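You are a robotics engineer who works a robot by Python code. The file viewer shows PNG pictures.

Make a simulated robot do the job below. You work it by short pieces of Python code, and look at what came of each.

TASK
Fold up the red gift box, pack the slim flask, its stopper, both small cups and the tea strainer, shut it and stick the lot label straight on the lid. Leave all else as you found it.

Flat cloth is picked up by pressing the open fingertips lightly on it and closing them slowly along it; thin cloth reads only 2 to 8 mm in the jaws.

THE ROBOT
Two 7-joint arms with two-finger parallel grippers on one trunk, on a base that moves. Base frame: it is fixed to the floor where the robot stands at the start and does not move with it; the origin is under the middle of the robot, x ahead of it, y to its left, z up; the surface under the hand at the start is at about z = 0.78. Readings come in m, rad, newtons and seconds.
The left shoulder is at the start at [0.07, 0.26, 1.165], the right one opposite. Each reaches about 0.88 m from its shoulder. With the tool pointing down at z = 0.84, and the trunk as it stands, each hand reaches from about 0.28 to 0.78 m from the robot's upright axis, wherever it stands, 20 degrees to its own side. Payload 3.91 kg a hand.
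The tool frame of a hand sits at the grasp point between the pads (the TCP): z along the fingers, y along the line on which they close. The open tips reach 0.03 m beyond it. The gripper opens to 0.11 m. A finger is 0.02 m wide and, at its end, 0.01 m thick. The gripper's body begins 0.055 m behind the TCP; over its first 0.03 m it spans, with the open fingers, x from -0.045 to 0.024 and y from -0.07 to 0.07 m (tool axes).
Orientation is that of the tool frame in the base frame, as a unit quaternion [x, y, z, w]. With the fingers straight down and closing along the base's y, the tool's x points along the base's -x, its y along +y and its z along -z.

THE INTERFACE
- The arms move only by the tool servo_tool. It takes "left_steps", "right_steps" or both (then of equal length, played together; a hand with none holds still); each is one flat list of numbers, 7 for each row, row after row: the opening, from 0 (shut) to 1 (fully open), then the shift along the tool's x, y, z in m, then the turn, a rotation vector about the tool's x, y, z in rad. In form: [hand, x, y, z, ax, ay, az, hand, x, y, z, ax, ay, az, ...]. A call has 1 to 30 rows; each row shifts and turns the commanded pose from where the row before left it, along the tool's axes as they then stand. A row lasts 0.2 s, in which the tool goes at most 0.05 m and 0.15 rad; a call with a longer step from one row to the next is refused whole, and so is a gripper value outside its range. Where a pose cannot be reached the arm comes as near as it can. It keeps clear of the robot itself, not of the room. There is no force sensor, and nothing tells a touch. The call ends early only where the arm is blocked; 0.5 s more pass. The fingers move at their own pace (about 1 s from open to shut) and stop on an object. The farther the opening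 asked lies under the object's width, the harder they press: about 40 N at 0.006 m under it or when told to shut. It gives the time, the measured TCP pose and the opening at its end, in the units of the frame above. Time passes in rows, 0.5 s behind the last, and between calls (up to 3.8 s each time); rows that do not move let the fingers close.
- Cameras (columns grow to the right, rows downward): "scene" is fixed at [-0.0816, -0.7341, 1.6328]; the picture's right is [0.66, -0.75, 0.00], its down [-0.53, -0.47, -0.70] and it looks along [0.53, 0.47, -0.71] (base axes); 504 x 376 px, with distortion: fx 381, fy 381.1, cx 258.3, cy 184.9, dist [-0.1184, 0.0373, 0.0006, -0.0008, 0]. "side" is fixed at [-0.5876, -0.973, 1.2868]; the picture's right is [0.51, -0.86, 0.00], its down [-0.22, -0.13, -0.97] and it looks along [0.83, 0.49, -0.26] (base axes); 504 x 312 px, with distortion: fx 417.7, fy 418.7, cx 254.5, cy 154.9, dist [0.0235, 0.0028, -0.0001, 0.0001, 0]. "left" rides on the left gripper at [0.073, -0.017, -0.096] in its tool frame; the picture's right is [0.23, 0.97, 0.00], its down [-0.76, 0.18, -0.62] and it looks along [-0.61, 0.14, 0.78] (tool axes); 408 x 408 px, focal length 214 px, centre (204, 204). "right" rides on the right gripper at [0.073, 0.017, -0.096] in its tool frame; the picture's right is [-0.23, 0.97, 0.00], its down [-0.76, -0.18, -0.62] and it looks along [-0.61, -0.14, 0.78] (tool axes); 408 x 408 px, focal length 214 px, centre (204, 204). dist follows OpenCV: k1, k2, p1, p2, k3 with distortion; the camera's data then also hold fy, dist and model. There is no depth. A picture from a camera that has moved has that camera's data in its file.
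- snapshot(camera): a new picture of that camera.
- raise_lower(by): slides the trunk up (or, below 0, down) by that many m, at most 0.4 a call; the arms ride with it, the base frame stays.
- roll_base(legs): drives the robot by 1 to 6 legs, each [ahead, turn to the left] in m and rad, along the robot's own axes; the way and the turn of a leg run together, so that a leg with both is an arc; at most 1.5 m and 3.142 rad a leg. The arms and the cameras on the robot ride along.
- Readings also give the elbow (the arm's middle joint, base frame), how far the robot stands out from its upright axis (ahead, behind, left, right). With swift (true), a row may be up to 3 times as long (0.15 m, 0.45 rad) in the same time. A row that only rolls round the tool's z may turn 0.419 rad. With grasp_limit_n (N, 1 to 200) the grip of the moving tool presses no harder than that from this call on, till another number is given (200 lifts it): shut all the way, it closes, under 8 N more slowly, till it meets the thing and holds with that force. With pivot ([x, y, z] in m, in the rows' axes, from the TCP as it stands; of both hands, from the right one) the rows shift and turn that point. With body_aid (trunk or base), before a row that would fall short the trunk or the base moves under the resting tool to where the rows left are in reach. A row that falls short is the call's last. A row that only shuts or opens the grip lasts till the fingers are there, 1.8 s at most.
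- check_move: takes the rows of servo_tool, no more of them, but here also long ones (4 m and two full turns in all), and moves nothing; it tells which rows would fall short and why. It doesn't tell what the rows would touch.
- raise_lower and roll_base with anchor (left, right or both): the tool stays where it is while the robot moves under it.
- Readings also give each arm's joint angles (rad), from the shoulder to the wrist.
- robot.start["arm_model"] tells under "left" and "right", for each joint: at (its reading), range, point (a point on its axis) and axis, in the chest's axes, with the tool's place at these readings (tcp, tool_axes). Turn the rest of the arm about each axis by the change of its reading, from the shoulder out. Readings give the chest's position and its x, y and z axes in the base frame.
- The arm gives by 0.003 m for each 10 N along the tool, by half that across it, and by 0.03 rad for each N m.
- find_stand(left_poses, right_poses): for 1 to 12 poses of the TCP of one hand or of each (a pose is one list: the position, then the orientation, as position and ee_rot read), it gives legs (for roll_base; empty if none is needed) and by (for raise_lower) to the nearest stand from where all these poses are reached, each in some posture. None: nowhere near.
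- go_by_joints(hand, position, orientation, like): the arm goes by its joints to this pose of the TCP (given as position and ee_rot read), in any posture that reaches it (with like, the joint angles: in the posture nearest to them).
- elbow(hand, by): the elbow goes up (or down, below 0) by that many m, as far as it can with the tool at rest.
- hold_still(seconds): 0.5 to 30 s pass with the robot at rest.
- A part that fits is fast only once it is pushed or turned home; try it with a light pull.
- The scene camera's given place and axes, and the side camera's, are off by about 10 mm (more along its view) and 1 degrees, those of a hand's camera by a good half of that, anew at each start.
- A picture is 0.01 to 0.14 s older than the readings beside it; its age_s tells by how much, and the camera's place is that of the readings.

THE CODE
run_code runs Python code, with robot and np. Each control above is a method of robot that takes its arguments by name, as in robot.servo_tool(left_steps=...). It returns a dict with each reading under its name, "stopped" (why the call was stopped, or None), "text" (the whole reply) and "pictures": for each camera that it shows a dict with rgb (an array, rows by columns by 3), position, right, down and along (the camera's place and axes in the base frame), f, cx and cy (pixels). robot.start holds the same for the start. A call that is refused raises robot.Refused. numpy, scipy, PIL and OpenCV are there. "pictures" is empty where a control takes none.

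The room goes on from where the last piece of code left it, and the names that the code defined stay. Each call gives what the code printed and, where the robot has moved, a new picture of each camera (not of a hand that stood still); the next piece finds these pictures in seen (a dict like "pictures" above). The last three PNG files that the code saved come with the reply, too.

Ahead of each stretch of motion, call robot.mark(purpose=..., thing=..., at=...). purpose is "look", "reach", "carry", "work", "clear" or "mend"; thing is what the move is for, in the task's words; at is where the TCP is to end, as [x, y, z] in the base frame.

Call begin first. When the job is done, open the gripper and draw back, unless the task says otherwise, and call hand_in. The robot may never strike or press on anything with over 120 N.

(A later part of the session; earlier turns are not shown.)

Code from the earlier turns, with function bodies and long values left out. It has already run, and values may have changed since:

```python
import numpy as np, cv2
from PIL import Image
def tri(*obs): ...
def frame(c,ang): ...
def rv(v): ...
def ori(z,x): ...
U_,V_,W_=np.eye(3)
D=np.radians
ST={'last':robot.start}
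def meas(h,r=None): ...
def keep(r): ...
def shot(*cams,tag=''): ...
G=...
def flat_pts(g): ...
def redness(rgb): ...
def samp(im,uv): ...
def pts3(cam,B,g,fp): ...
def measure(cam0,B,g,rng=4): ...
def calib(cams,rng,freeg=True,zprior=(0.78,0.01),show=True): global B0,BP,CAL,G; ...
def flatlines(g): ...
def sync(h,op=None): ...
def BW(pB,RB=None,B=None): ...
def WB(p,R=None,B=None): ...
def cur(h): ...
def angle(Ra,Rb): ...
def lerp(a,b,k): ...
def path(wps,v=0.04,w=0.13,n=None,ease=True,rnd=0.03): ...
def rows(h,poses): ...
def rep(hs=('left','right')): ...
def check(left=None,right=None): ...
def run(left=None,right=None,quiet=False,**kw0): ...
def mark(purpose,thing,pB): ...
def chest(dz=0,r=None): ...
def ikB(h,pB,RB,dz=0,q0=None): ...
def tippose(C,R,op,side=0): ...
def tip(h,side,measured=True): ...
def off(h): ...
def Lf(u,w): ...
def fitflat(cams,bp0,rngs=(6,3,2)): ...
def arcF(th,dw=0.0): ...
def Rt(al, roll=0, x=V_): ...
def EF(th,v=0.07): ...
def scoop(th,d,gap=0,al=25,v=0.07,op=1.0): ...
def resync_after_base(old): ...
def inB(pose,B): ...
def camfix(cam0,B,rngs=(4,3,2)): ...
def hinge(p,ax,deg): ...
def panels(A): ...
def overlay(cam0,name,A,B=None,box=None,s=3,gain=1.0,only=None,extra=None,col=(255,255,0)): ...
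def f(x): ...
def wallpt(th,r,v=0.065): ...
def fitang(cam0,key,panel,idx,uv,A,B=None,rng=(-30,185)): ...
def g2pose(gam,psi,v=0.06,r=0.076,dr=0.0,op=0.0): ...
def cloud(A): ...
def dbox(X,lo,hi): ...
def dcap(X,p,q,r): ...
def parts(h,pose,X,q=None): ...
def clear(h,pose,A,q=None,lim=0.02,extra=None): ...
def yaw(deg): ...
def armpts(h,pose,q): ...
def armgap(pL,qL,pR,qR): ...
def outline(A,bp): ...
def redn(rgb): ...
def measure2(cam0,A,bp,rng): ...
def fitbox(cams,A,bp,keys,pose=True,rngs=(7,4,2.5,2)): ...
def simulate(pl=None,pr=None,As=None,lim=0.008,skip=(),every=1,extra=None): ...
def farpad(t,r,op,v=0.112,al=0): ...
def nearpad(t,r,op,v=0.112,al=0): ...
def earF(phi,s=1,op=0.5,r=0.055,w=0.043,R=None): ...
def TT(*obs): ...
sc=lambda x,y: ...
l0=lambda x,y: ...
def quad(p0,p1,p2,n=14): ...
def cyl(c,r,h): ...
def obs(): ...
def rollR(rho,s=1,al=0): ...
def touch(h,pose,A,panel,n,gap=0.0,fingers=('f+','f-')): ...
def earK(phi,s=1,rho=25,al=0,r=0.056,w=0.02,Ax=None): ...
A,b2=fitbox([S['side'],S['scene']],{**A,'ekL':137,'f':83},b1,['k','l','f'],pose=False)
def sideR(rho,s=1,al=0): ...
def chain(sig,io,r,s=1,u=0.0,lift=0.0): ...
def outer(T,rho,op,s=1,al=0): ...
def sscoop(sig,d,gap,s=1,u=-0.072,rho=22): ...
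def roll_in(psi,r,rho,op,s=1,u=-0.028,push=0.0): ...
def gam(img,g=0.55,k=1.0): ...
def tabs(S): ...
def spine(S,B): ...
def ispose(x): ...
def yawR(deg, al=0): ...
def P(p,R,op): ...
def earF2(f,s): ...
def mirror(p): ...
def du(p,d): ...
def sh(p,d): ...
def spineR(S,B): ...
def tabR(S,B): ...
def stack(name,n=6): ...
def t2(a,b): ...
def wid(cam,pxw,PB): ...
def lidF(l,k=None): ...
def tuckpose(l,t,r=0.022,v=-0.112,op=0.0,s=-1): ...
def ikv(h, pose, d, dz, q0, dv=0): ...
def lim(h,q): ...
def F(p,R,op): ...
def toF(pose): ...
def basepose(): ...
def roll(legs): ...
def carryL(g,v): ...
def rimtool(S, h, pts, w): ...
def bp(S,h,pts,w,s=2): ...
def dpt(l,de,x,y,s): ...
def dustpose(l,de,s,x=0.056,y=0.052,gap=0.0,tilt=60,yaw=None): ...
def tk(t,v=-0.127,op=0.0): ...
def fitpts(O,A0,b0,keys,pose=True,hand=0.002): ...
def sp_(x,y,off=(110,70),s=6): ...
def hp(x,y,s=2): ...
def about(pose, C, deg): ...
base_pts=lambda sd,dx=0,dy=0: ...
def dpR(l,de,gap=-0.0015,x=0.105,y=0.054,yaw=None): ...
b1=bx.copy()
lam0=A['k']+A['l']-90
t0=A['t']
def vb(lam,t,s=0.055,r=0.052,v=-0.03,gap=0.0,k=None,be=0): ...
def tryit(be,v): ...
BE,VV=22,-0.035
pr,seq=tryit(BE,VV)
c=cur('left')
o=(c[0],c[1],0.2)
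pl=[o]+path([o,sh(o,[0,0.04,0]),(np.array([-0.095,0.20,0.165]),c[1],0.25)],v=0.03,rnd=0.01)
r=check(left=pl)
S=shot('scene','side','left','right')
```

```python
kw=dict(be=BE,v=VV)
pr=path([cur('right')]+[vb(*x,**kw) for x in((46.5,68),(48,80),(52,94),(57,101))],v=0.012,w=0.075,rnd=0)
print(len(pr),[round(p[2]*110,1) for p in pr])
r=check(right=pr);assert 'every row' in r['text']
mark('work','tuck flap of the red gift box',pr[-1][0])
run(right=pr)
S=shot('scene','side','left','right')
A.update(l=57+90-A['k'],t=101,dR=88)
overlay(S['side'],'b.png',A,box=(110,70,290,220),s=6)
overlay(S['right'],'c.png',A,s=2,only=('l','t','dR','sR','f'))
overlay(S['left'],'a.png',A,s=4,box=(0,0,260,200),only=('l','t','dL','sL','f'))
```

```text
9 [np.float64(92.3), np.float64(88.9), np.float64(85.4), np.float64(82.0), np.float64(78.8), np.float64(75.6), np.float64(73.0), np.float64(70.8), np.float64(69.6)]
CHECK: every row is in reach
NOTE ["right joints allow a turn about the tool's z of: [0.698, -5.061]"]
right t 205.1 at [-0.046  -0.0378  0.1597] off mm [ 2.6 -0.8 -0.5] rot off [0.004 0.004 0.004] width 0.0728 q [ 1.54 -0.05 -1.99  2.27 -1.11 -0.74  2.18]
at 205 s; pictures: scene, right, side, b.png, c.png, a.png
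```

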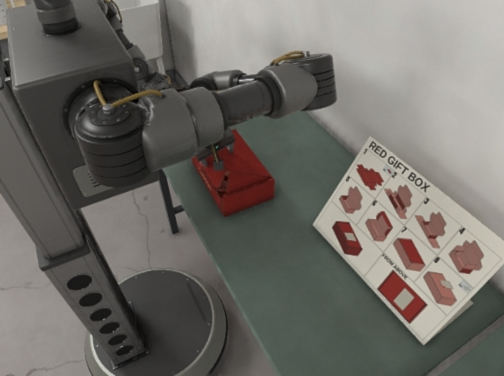

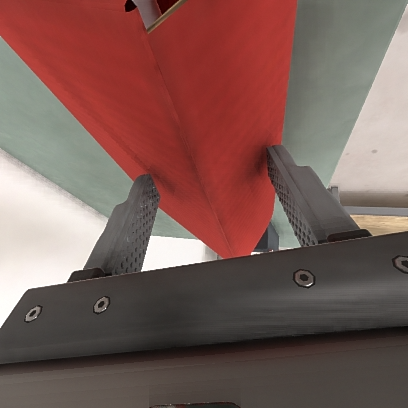

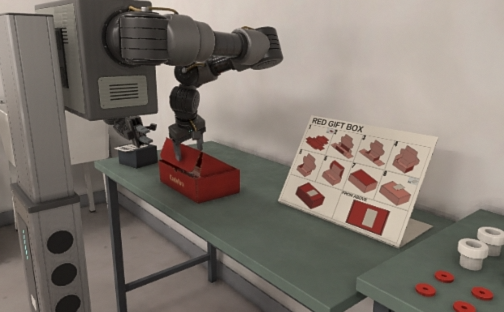

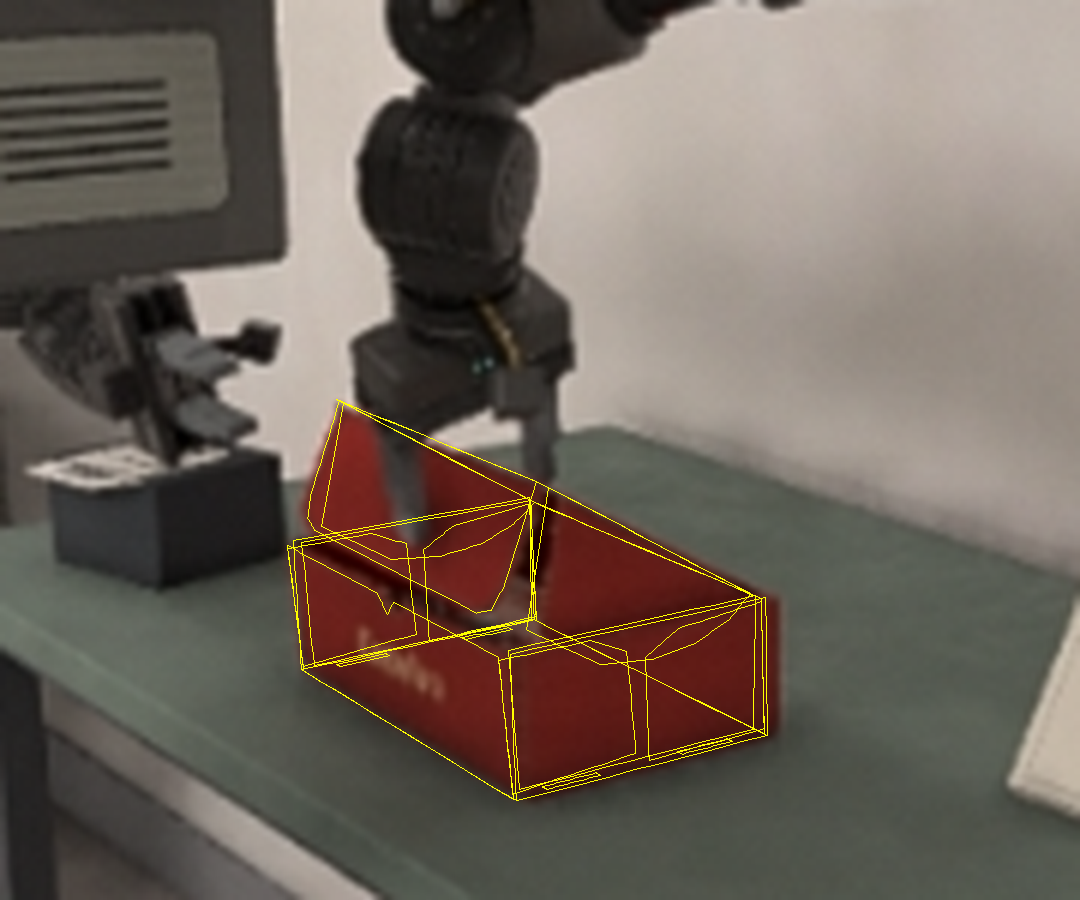

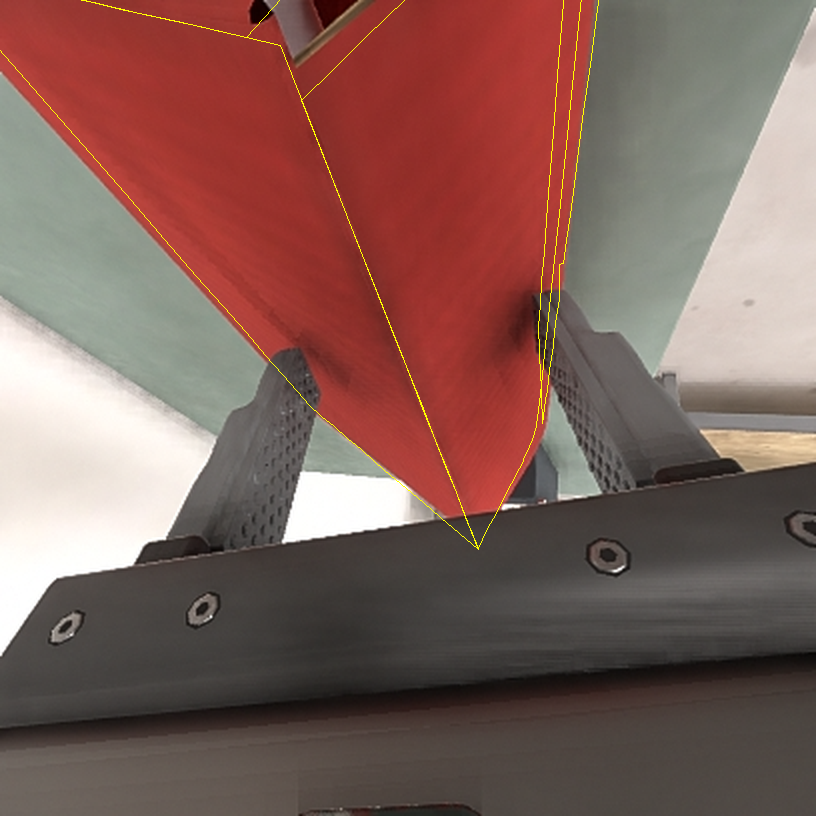

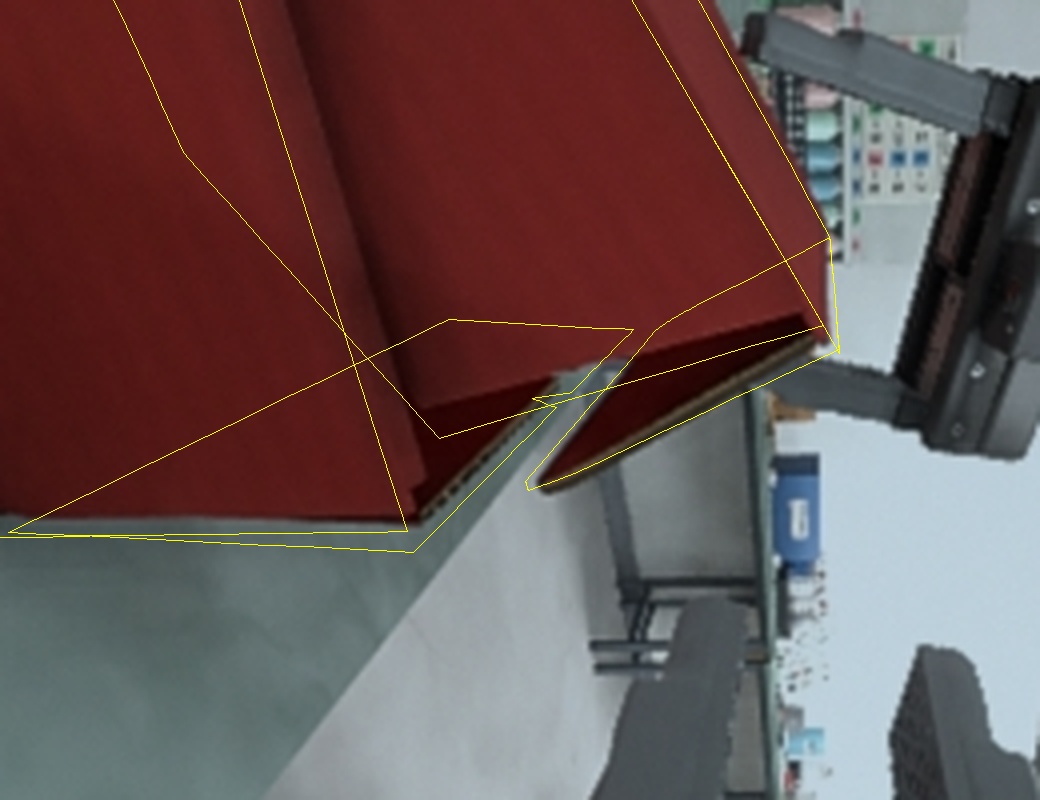

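```python
def zoom(cam,box,s,name,gain=1.0):
    im=np.clip(cam['rgb']*float(gain),0,255).astype(np.uint8);I=Image.fromarray(im).crop(box);I.resize((I.width*s,I.height*s),Image.LANCZOS).save(name)
zoom(S['side'],(150,125,250,210),11,'b.png',1.6)
zoom(S['left'],(0,0,260,200),4,'a.png',1.8)
zoom(S['scene'],(180,120,290,225),9,'c.png',1.6)
```

```text
at 205 s; pictures: b.png, a.png, c.png
```

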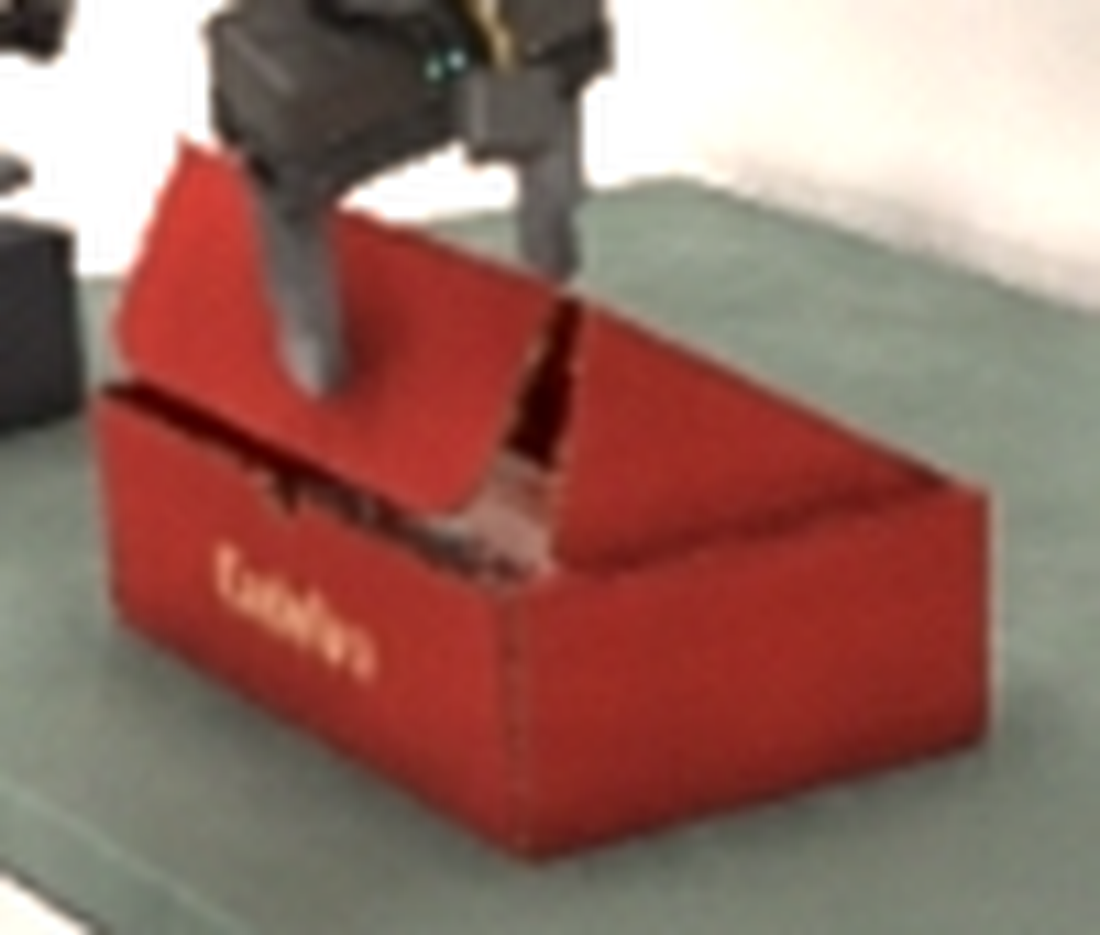

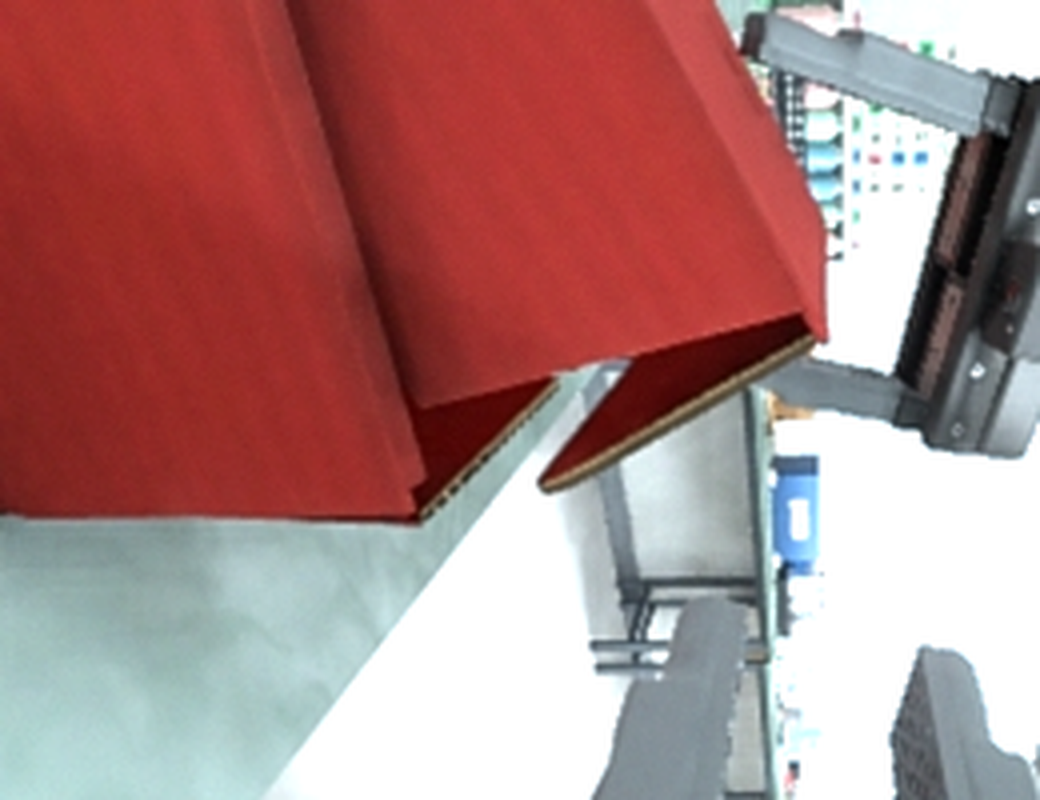

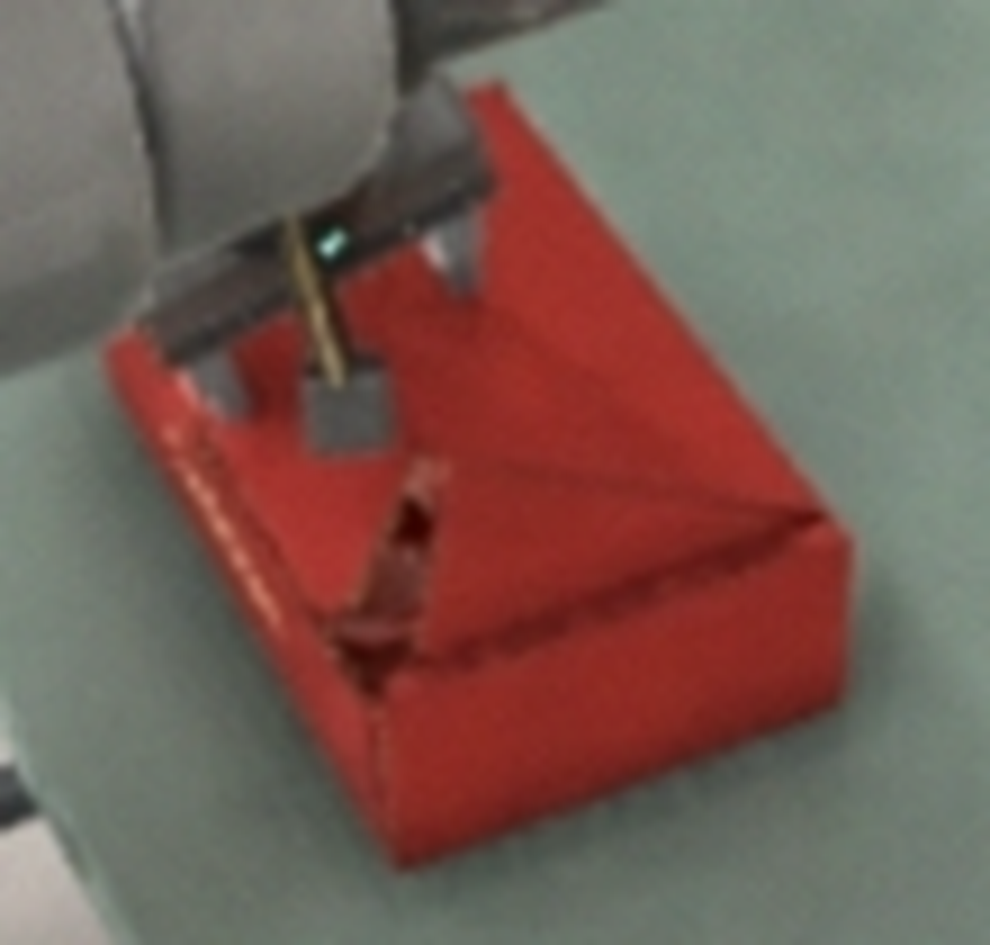

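```python
sd,sc,lf,rt=S['side'],S['scene'],S['left'],S['right']
s1=lambda x,y:sp_(x,y,(150,125),11);s2=lambda x,y:sp_(x,y,(180,120),9);s3=lambda x,y:hp(x,y,4)
O=[(sd,'base',1,s1(113,612)),(sd,'base',0,s1(530,860)),(sd,'base',3,s1(986,742)),(sd,'k',1,s1(984,492)),(sd,'f',5,s1(99,391)),(sd,'f',1,s1(505,597)),(sd,'t',7,s1(184,140)),(sd,'l',1,s1(570,293)),
 (sd,'t',(3,4),s1(200,410)),(sd,'t',(3,4),s1(400,503)),(sd,'t',(6,7),s1(150,240)),(sd,'t',(0,1),s1(510,398)),
 (lf,'f',5,s3(418,518)),(lf,'f',(4,5),s3(500,441)),(lf,'t',7,s3(813,342)),(lf,'t',(6,7),s3(650,436)),(lf,'t',(3,4),s3(590,418)),(lf,'l',(2,3),s3(660,20)),(lf,'dL',5,s3(420,408)),(lf,'dL',6,s3(802,314)),(lf,'base',1,s3(5,512)),
 (sc,'base',0,s2(400,868)),(sc,'base',3,s2(840,702)),(sc,'l',3,s2(503,82)),(sc,'f',5,s2(106,346)),
 (rt,'t',0,hp(296,66)),(rt,'t',(0,1),hp(360,8)),(rt,'t',(3,4),hp(595,20))]
Ax,bx=fitpts(O,A,b1,['k','l','t','f','dL']);Bx=frame(bx[:3],bx[3])
def tipinfo(A_):
    Pn=panels(A_);T=Pn['t'][0][3];Fw=Pn['f'][0][1];H=Pn['l'][0][0]
    print('lam %.1f'%(A_['k']+A_['l']-90),'tuck tip',np.round(T[[0,2]],4),'front top',np.round(Fw[[0,2]],4),'hinge',np.round(H[[0,2]],4),'r tip %.4f r wall %.4f'%(np.hypot(*(T-H)[[0,2]]),np.hypot(*(Fw-H)[[0,2]])))
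tipinfo(Ax);print('shift in box frame',np.round(WB(bx[:3]),4))
overlay(lf,'a.png',Ax,B=Bx,s=4,box=(0,0,260,200),only=('l','t','dL','sL','f'),gain=1.5)
overlay(sd,'b.png',Ax,B=Bx,s=11,box=(150,125,250,210),only=('l','t','dR','sR','f','k'),gain=1.5)
r=keep(robot.snapshot(camera='right'));rep()
for sgn in(1,-1): print('tip',sgn,np.round(WB(BW(tip('right',sgn)),B=Bx),4))
```

```text
fit at [-0.0228 -0.0095] turn -1.71 {'k': 90.4, 'l': 58.9, 't': 94.2, 'f': 87.5, 'dL': 89.4} res [[1.0, 0.7], [0.0, -0.2], [-0.2, -0.6], [-0.9, -0.6], [0.4, 0.1], [-0.1, -0.3], [0.3, 0.4], [-0.3, 0.2], [0.4], [0.8], [-0.0], [0.7], [0.0, 0.2], [-0.4], [1.3, -0.7], [-0.2], [-0.5], [3.0], [-0.0, -0.0], [0.1, 0.3], [-0.0, 0.0], [-0.2, 0.2], [-0.2, 0.1], [1.0, 2.0], [-2.9, -14.3], [-0.2, -0.2], [-0.5], [0.1]]
   left hand is off its reading by mm [-0.4  1.1 -1.2]
   right hand is off its reading by mm [ 1.8 -1.2  0.8]
lam 59.3 tuck tip [-0.0904  0.0939] front top [-0.0848  0.0814] hinge [0.0808 0.0816] r tip 0.1716 r wall 0.1656
shift in box frame [ 0.0053 -0.0007  0.    ]
left t 205.1 at [-0.0951  0.1988  0.1637] off mm [-0.1 -1.2 -1.3] rot off [-0. -0.  0.] width 0.0275 q [ 0.94  1.24 -2.06  1.9   0.23  0.95 -1.16]
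right t 205.1 at [-0.046  -0.0378  0.1597] off mm [ 2.6 -0.8 -0.5] rot off [0.004 0.004 0.004] width 0.0728 q [ 1.54 -0.05 -1.99  2.27 -1.11 -0.74  2.18]
tip 1 [-0.0795 -0.0246  0.1233]
tip -1 [-0.0093 -0.0255  0.1426]
at 205 s; pictures: a.png, b.png
```

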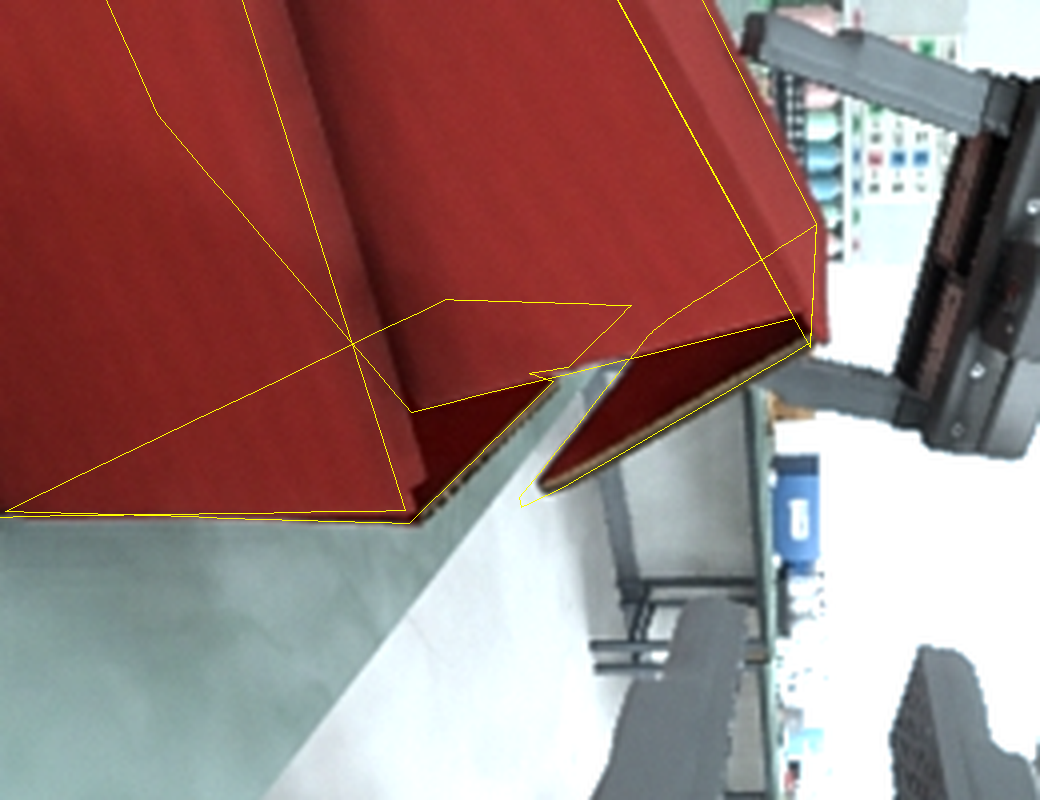

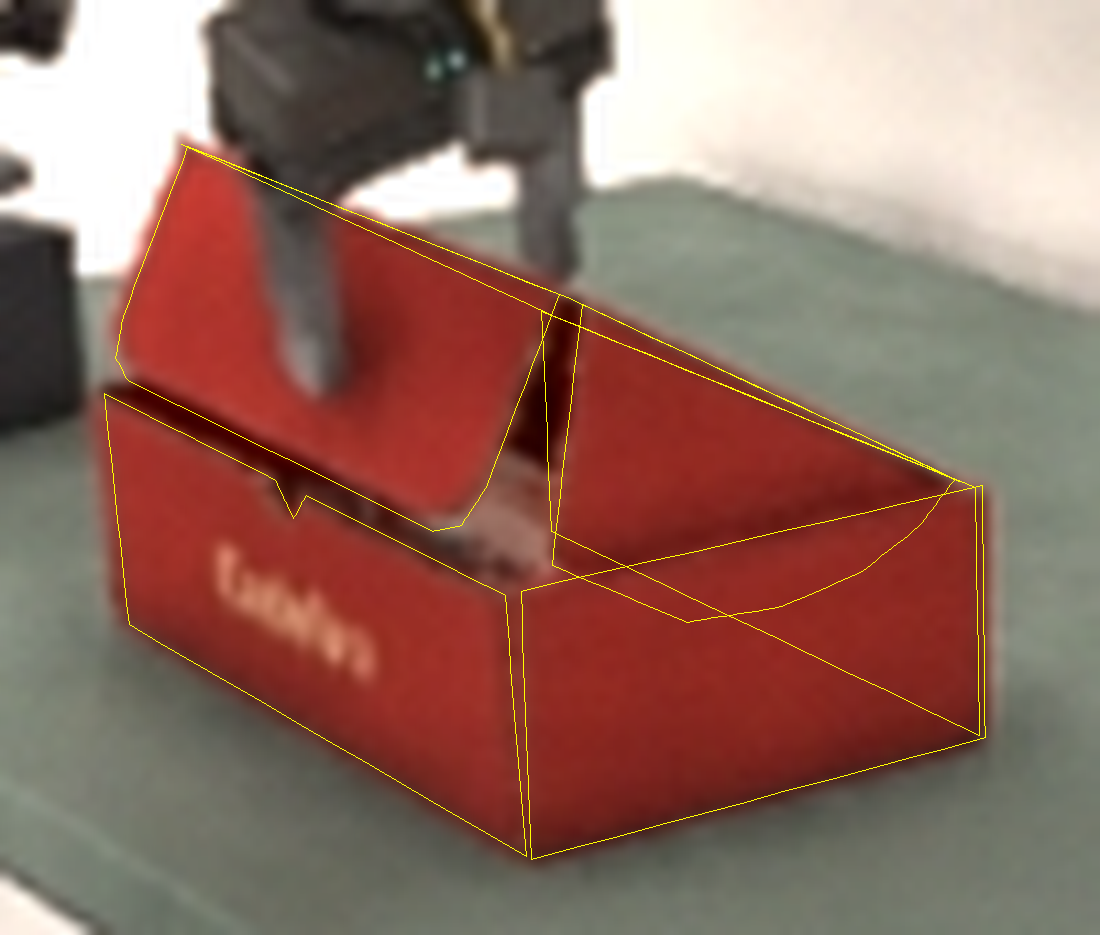

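```python
B0=Bx;b1=bx.copy();A.update({k:float(v) for k,v in Ax.items()})
def contacts(pose,o=None):
    p,R,op=pose;o=op*0.11 if o is None else o;M=p+0.03*R[:,2]+0.01*R[:,0]
    return M+o/2*R[:,1],M-o/2*R[:,1]      # front, rear
def frompts(Pf,Pr,be=None,R0=None):
    y=Pf-Pr;d=np.linalg.norm(y);y/=d
    ax=np.cross(R0[:,1],y);R=rv(ax/max(np.linalg.norm(ax),1e-9)*np.arcsin(min(1,np.linalg.norm(ax))))@R0
    return (0.5*(Pf+Pr)-0.01*R[:,0]-0.03*R[:,2],R,d/0.11)
def rot2(Pt,C,deg): return C+rv(-D(deg)*V_)@(Pt-C)
c=cur('right');Pf,Pr=contacts(c,0.0728);H,e,n=lidF(A['l']);C=H+G['L']*e
print(np.round(Pf,4),np.round(Pr,4),np.round(C,4),np.round(WB(*meas('right'))[0]-c[0],4))
dO=np.array([0.0026+0.0018,0,-0.0005+0.0008])   # true place minus commanded place
def step(dt,dl):
    return frompts(rot2(rot2(Pf,C-dO,dt),H-dO,dl),rot2(Pr,H-dO,dl),R0=c[1])
pr=[step(10*k,1.5*k) for k in(0.3,0.7,1.0)];pr=[(p[0],p[1],o) for p,o in zip(pr,(0.0665/0.11,pr[-1][2],pr[-1][2]))]
pr=[(p[0],p[1],pr[-1][2]) for p in pr]
print([(np.round(p[0],4),round(p[2]*110,1)) for p in pr])
r=check(right=pr+[step(10,5),step(10,8)]);assert 'every row' in r['text']
mark('work','tuck flap of the red gift box',pr[-1][0])
run(right=pr)
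S=shot('scene','side','left','right')
zoom(S['side'],(150,125,250,210),11,'b.png',1.6)
zoom(S['left'],(0,0,260,200),4,'a.png',1.8)
zoom(S['right'],(0,0,408,300),3,'c.png',1.0)
```

```text
[-0.081  -0.0331  0.12  ] [-0.0109 -0.0341  0.1396] [-0.056   0.      0.1629] [ 0.0026 -0.0008 -0.0005]
[(array([-0.0546, -0.0355,  0.1584]), np.float64(66.3)), (array([-0.0548, -0.0354,  0.1562]), np.float64(66.3)), (array([-0.0548, -0.0354,  0.1546]), np.float64(66.3))]
CHECK: every row is in reach
NOTE ["right joints allow a turn about the tool's z of: [0.698, -5.236]"]
right t 206.2 at [-0.0535 -0.0362  0.1551] off mm [ 1.3 -0.8  0.5] rot off [ 0.004  0.003 -0.   ] width 0.0663 q [ 1.56 -0.16 -2.07  2.28 -1.19 -0.86  2.35]
at 206 s; pictures: scene, right, side, b.png, a.png, c.png
```

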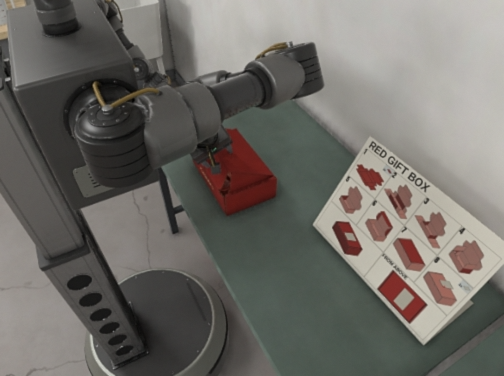

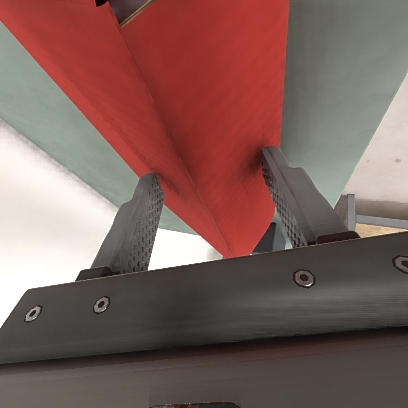

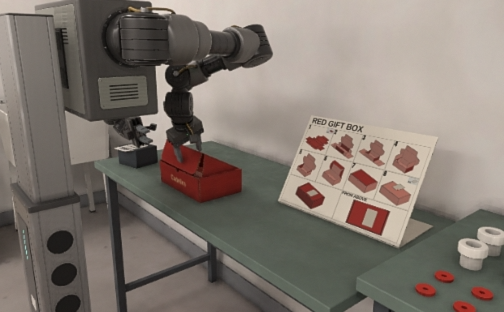

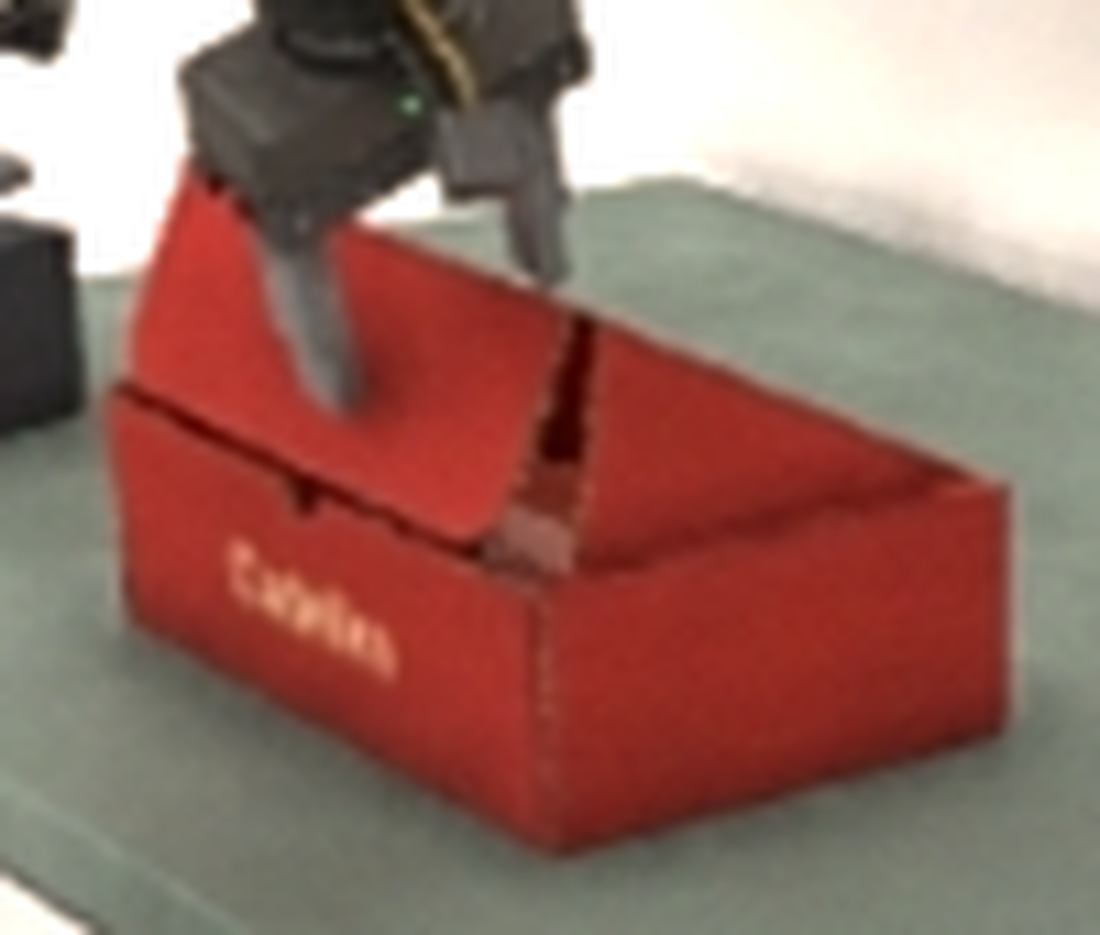

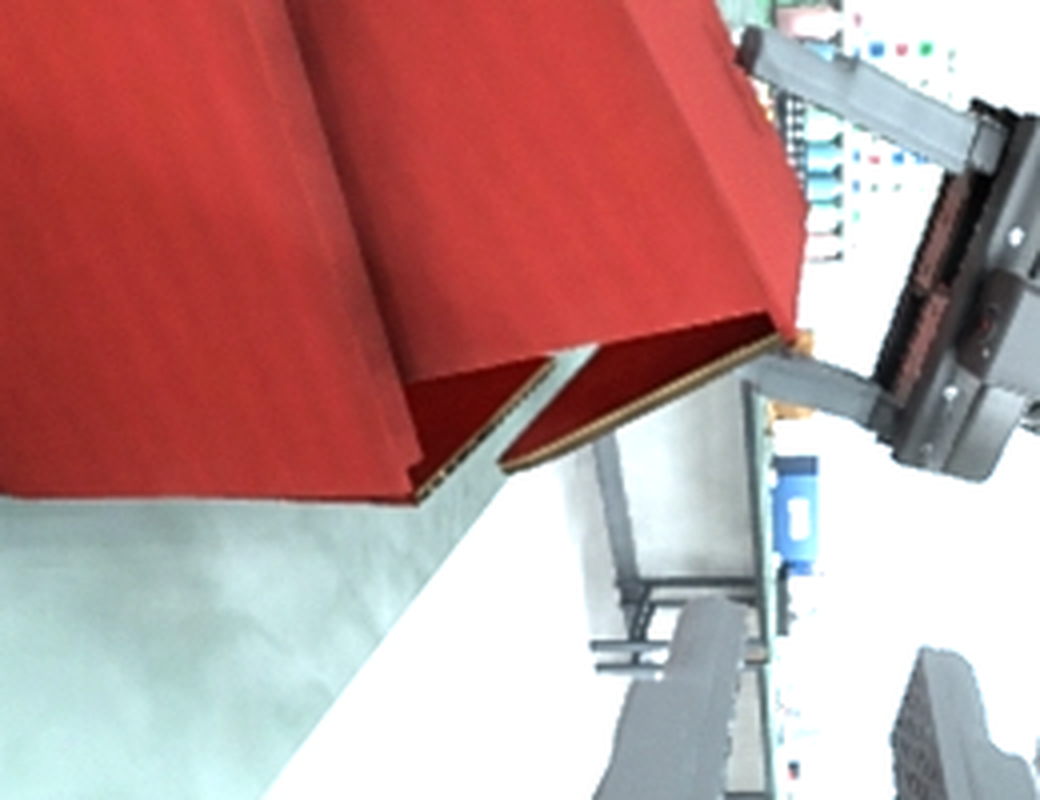

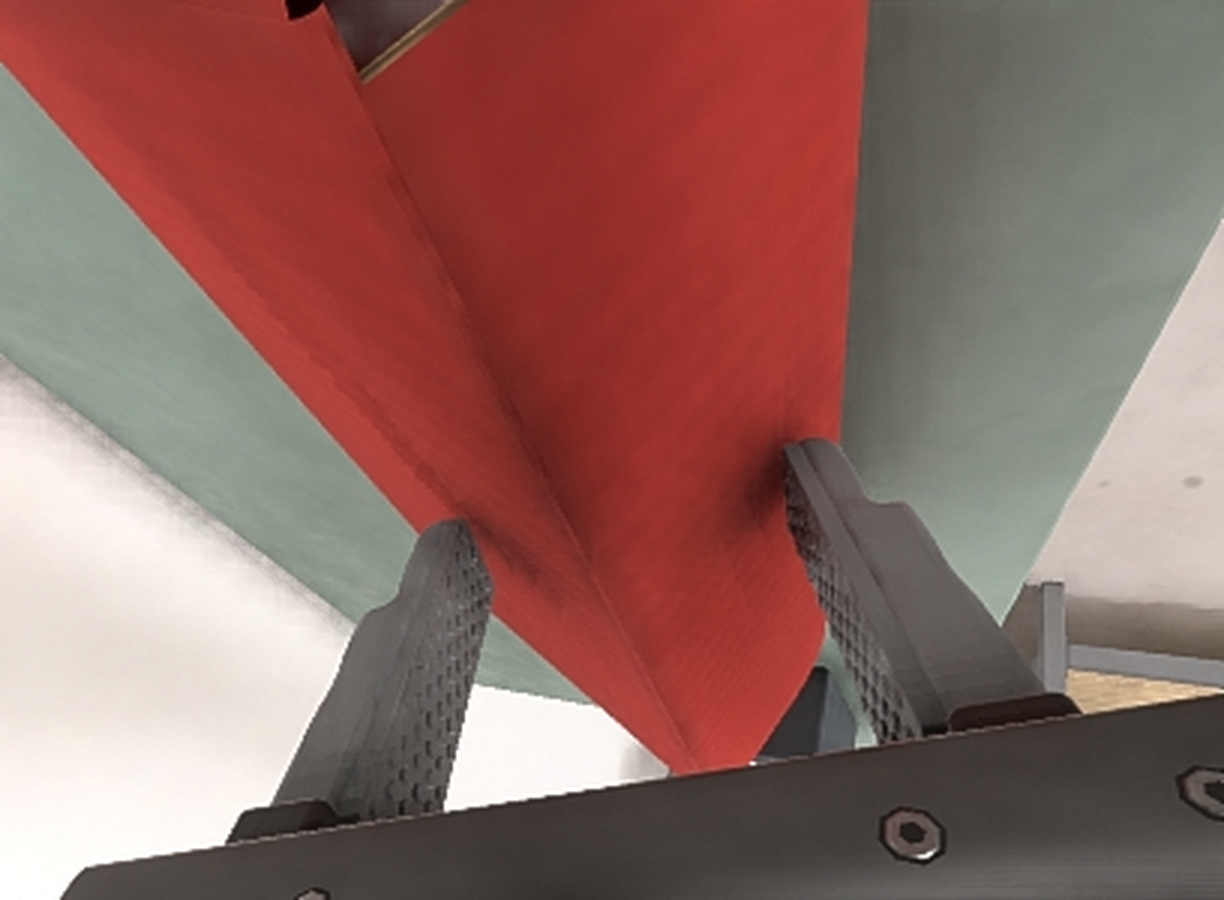

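```python
sd,sc,lf,rt=S['side'],S['scene'],S['left'],S['right']
G['T']=0.074
O=[(sd,'base',1,s1(125,608)),(sd,'base',0,s1(556,856)),(sd,'base',3,s1(1008,732)),(sd,'k',1,s1(1006,485)),(sd,'f',5,s1(110,387)),(sd,'f',1,s1(530,590)),(sd,'l',1,s1(585,312)),
 (sd,'t',(3,4),s1(200,420)),(sd,'t',(3,4),s1(420,525)),(sd,'t',(6,7),s1(155,260)),(sd,'t',(0,1),s1(535,420)),
 (lf,'f',5,s3(418,498)),(lf,'f',(4,5),s3(500,414)),(lf,'t',7,s3(783,340)),(lf,'t',(6,7),s3(620,415)),(lf,'t',(3,4),s3(560,390)),(lf,'l',(2,3),s3(635,20)),(lf,'dL',(5,6),s3(420,382)),(lf,'dL',6,s3(768,312)),(lf,'base',1,s3(8,492)),
 (rt,'t',(0,1),hp(440,14,3)),(rt,'t',(0,7),hp(450,290,3)),(rt,'t',(0,7),hp(660,700,3))]
Ax,bx=fitpts(O,A,b1,['k','l','t','f','dL']);Bx=frame(bx[:3],bx[3])
tipinfo(Ax);print('shift in box frame',np.round(WB(bx[:3]),4))
overlay(lf,'a.png',Ax,B=Bx,s=4,box=(0,0,260,200),only=('l','t','dL','sL','f'),gain=1.5)
overlay(sd,'b.png',Ax,B=Bx,s=11,box=(150,125,250,210),only=('l','t','dR','sR','f','k'),gain=1.5)
overlay(rt,'c.png',Ax,B=Bx,s=3,box=(0,0,408,300),only=('l','t','dR','f'))
pm=WB(*meas('right'),B=Bx);Pf_,Pr_=contacts((pm[0],pm[1],0),0.0663)
H,e,n=lidF(Ax['l'],Ax['k']);C=H+G['L']*e;tt=D(Ax['t']);e2=np.cos(tt)*e+np.sin(tt)*n;n2=-np.sin(tt)*e+np.cos(tt)*n
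print('front r,gap',np.round([(Pf_-C)@e2,-(Pf_-C)@n2],4),'rear s,gap',np.round([-(Pr_-C)@e,-(Pr_-C)@n],4),np.round(Pf_,4),np.round(Pr_,4))
```

```text
fit at [-0.0181 -0.01  ] turn -0.72 {'k': 90.0, 'l': 62.1, 't': 95.8, 'f': 87.7, 'dL': 85.2} res [[0.8, 1.1], [-0.1, -0.2], [-0.7, -0.2], [-1.2, -0.5], [0.4, 0.4], [-0.0, -0.0], [-0.4, 0.5], [-0.0], [-0.1], [-0.5], [0.5], [0.2, -0.2], [0.4], [0.4, -0.8], [-0.2], [-0.0], [2.7], [0.1], [0.1, 0.2], [-0.4, 0.2], [0.1], [-0.1], [0.2]]
   left hand is off its reading by mm [-0.4  1.5 -0.5]
   right hand is off its reading by mm [ 0.2 -1.6 -0.4]
lam 62.1 tuck tip [-0.0871  0.0874] front top [-0.0845  0.0814] hinge [0.0813 0.0816] r tip 0.1685 r wall 0.1658
shift in box frame [ 0.0047 -0.0004  0.    ]
front r,gap [0.0463 0.0017] rear s,gap [0.0465 0.0038] [-0.0783 -0.032   0.1137] [-0.0165 -0.0342  0.1376]
at 206 s; pictures: a.png, b.png, c.png
```

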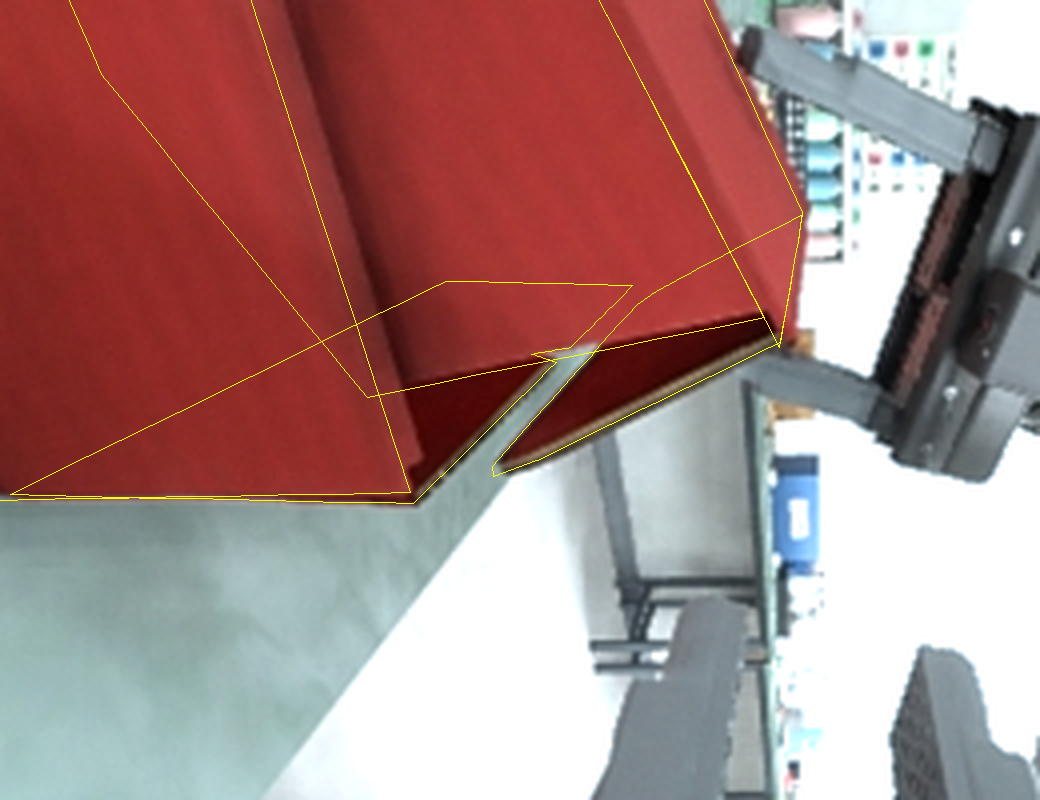

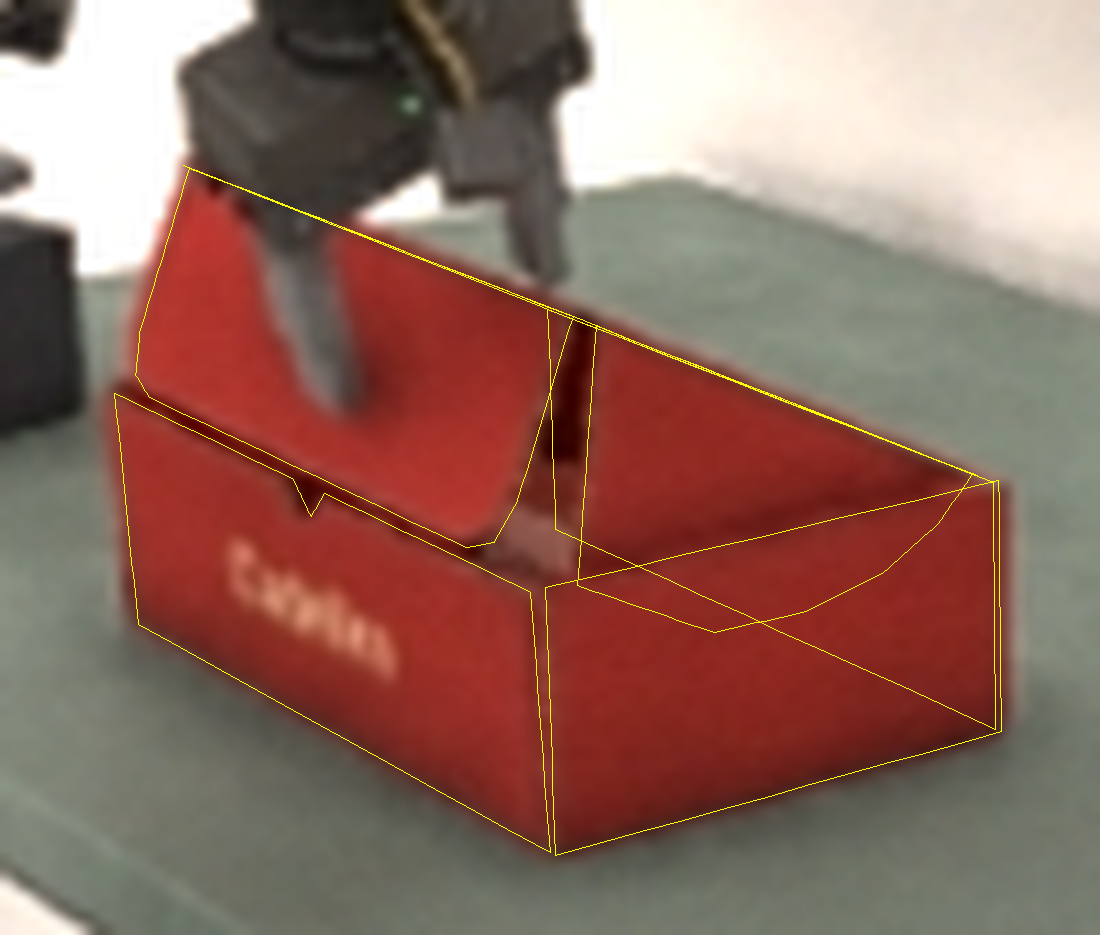

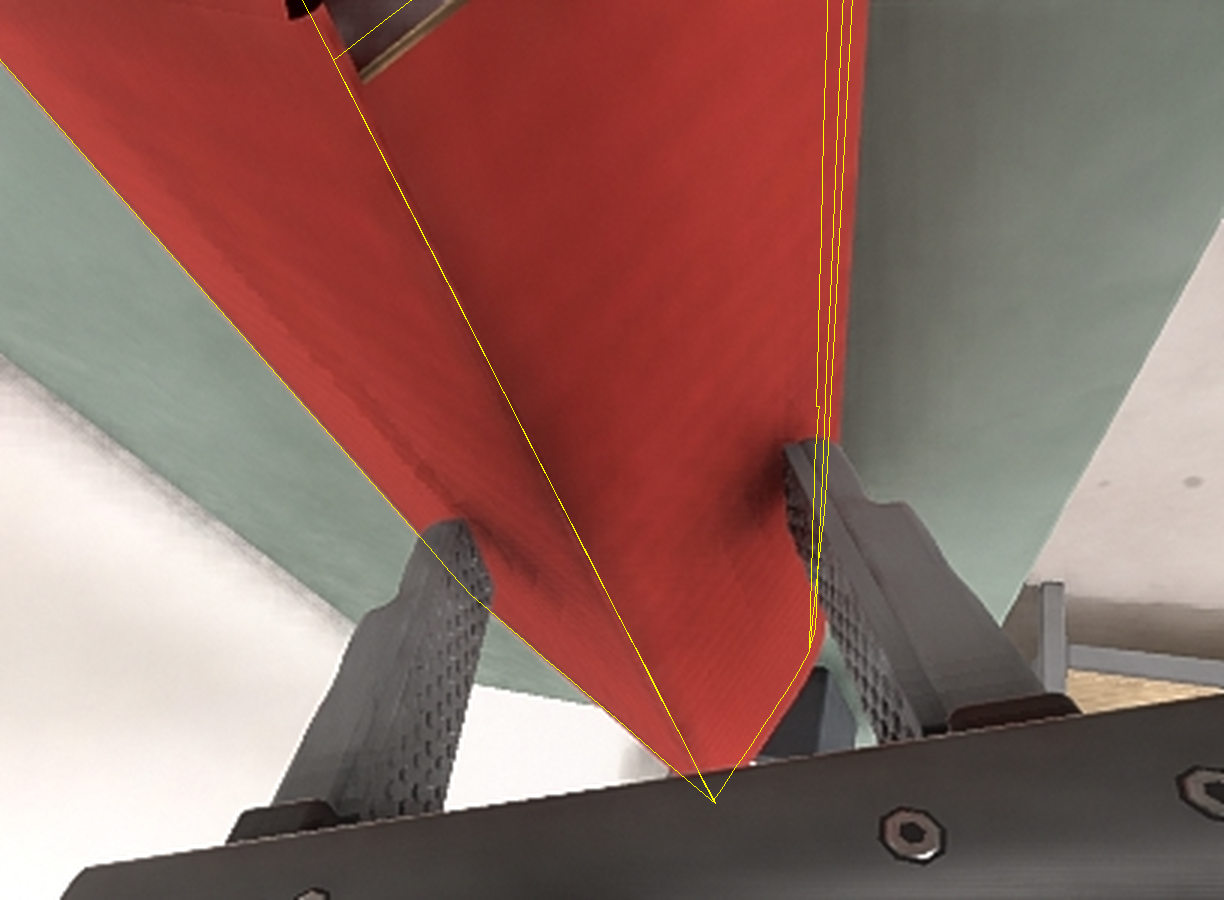

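```python
B0=Bx;b1=bx.copy();A.update({k:float(v) for k,v in Ax.items()})
c=cur('left');print(np.round(c[0],4),np.round(WB(*meas('left'))[0]-c[0],4))
Rb=ori([-0.33,-0.76,-0.56],U_);print(np.round(Rb,2))
def backpose(u,v,w,R=Rb): return (np.array([u,v,w])+0.01*R[:,0]-0.03*R[:,2],R,c[2])
E=backpose(0.0828,0.0,0.047)
w1=(np.array([0.03,0.19,0.155]),lerp(c,E,0.45)[1],c[2])
w2=(np.array([0.118,0.115,0.115]),lerp(c,E,0.85)[1],c[2])
w3=sh(E,[0.014,0.012,0.008])
pl=path([c,w1,w2,w3],v=0.04,w=0.13,rnd=0.025)+[sh(E,[0.004,0.002,0.001]),E]
simulate(pl,None,A,lim=0.015,extra=obs());r=check(left=pl)
```

```text
[-0.0986  0.2042  0.165 ] [-0.0007 -0.0011 -0.0011]
[[ 0.94  0.   -0.33]
 [-0.27 -0.59 -0.76]
 [-0.2   0.81 -0.56]]
0 gap 0.278  l [-0.08   0.202  0.164] []
1 gap 0.271  l [-0.041  0.198  0.161] []
2 gap 0.265  l [-0.003  0.194  0.158] []
3 gap 0.259  l [0.032 0.185 0.152] []
4 gap 0.244  l [0.061 0.163 0.141] []
5 gap 0.232  l [0.089 0.14  0.128] [(9, 'f-', 'dL'), (9, 'f-', 'l'), (11, 'f-', 'iL'), (12, 'f-', 'k')]
6 gap 0.224  l [0.113 0.115 0.115] [(14, 'f-', 'k'), (14, 'f-', 'l')]
7 gap 0.206  l [0.117 0.083 0.097] []
8 gap 0.187  l [0.117 0.049 0.079] []
9 gap 0.180  l [0.116 0.032 0.07 ] [(11, 'body', 'k'), (11, 'body', 'l')]
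10 gap 0.170  l [0.106 0.022 0.063] [(1, 'body', 'k'), (1, 'body', 'l'), (6, 'f+', 'k'), (6, 'f-', 'k')]
11 gap 0.167  l [0.102 0.02  0.062] [(-3, 'body', 'l'), (-2, 'body', 'k'), (2, 'f+', 'k'), (2, 'f-', 'k')]
CHECK: every row is in reach
at 206 s; pictures: scene, side
```

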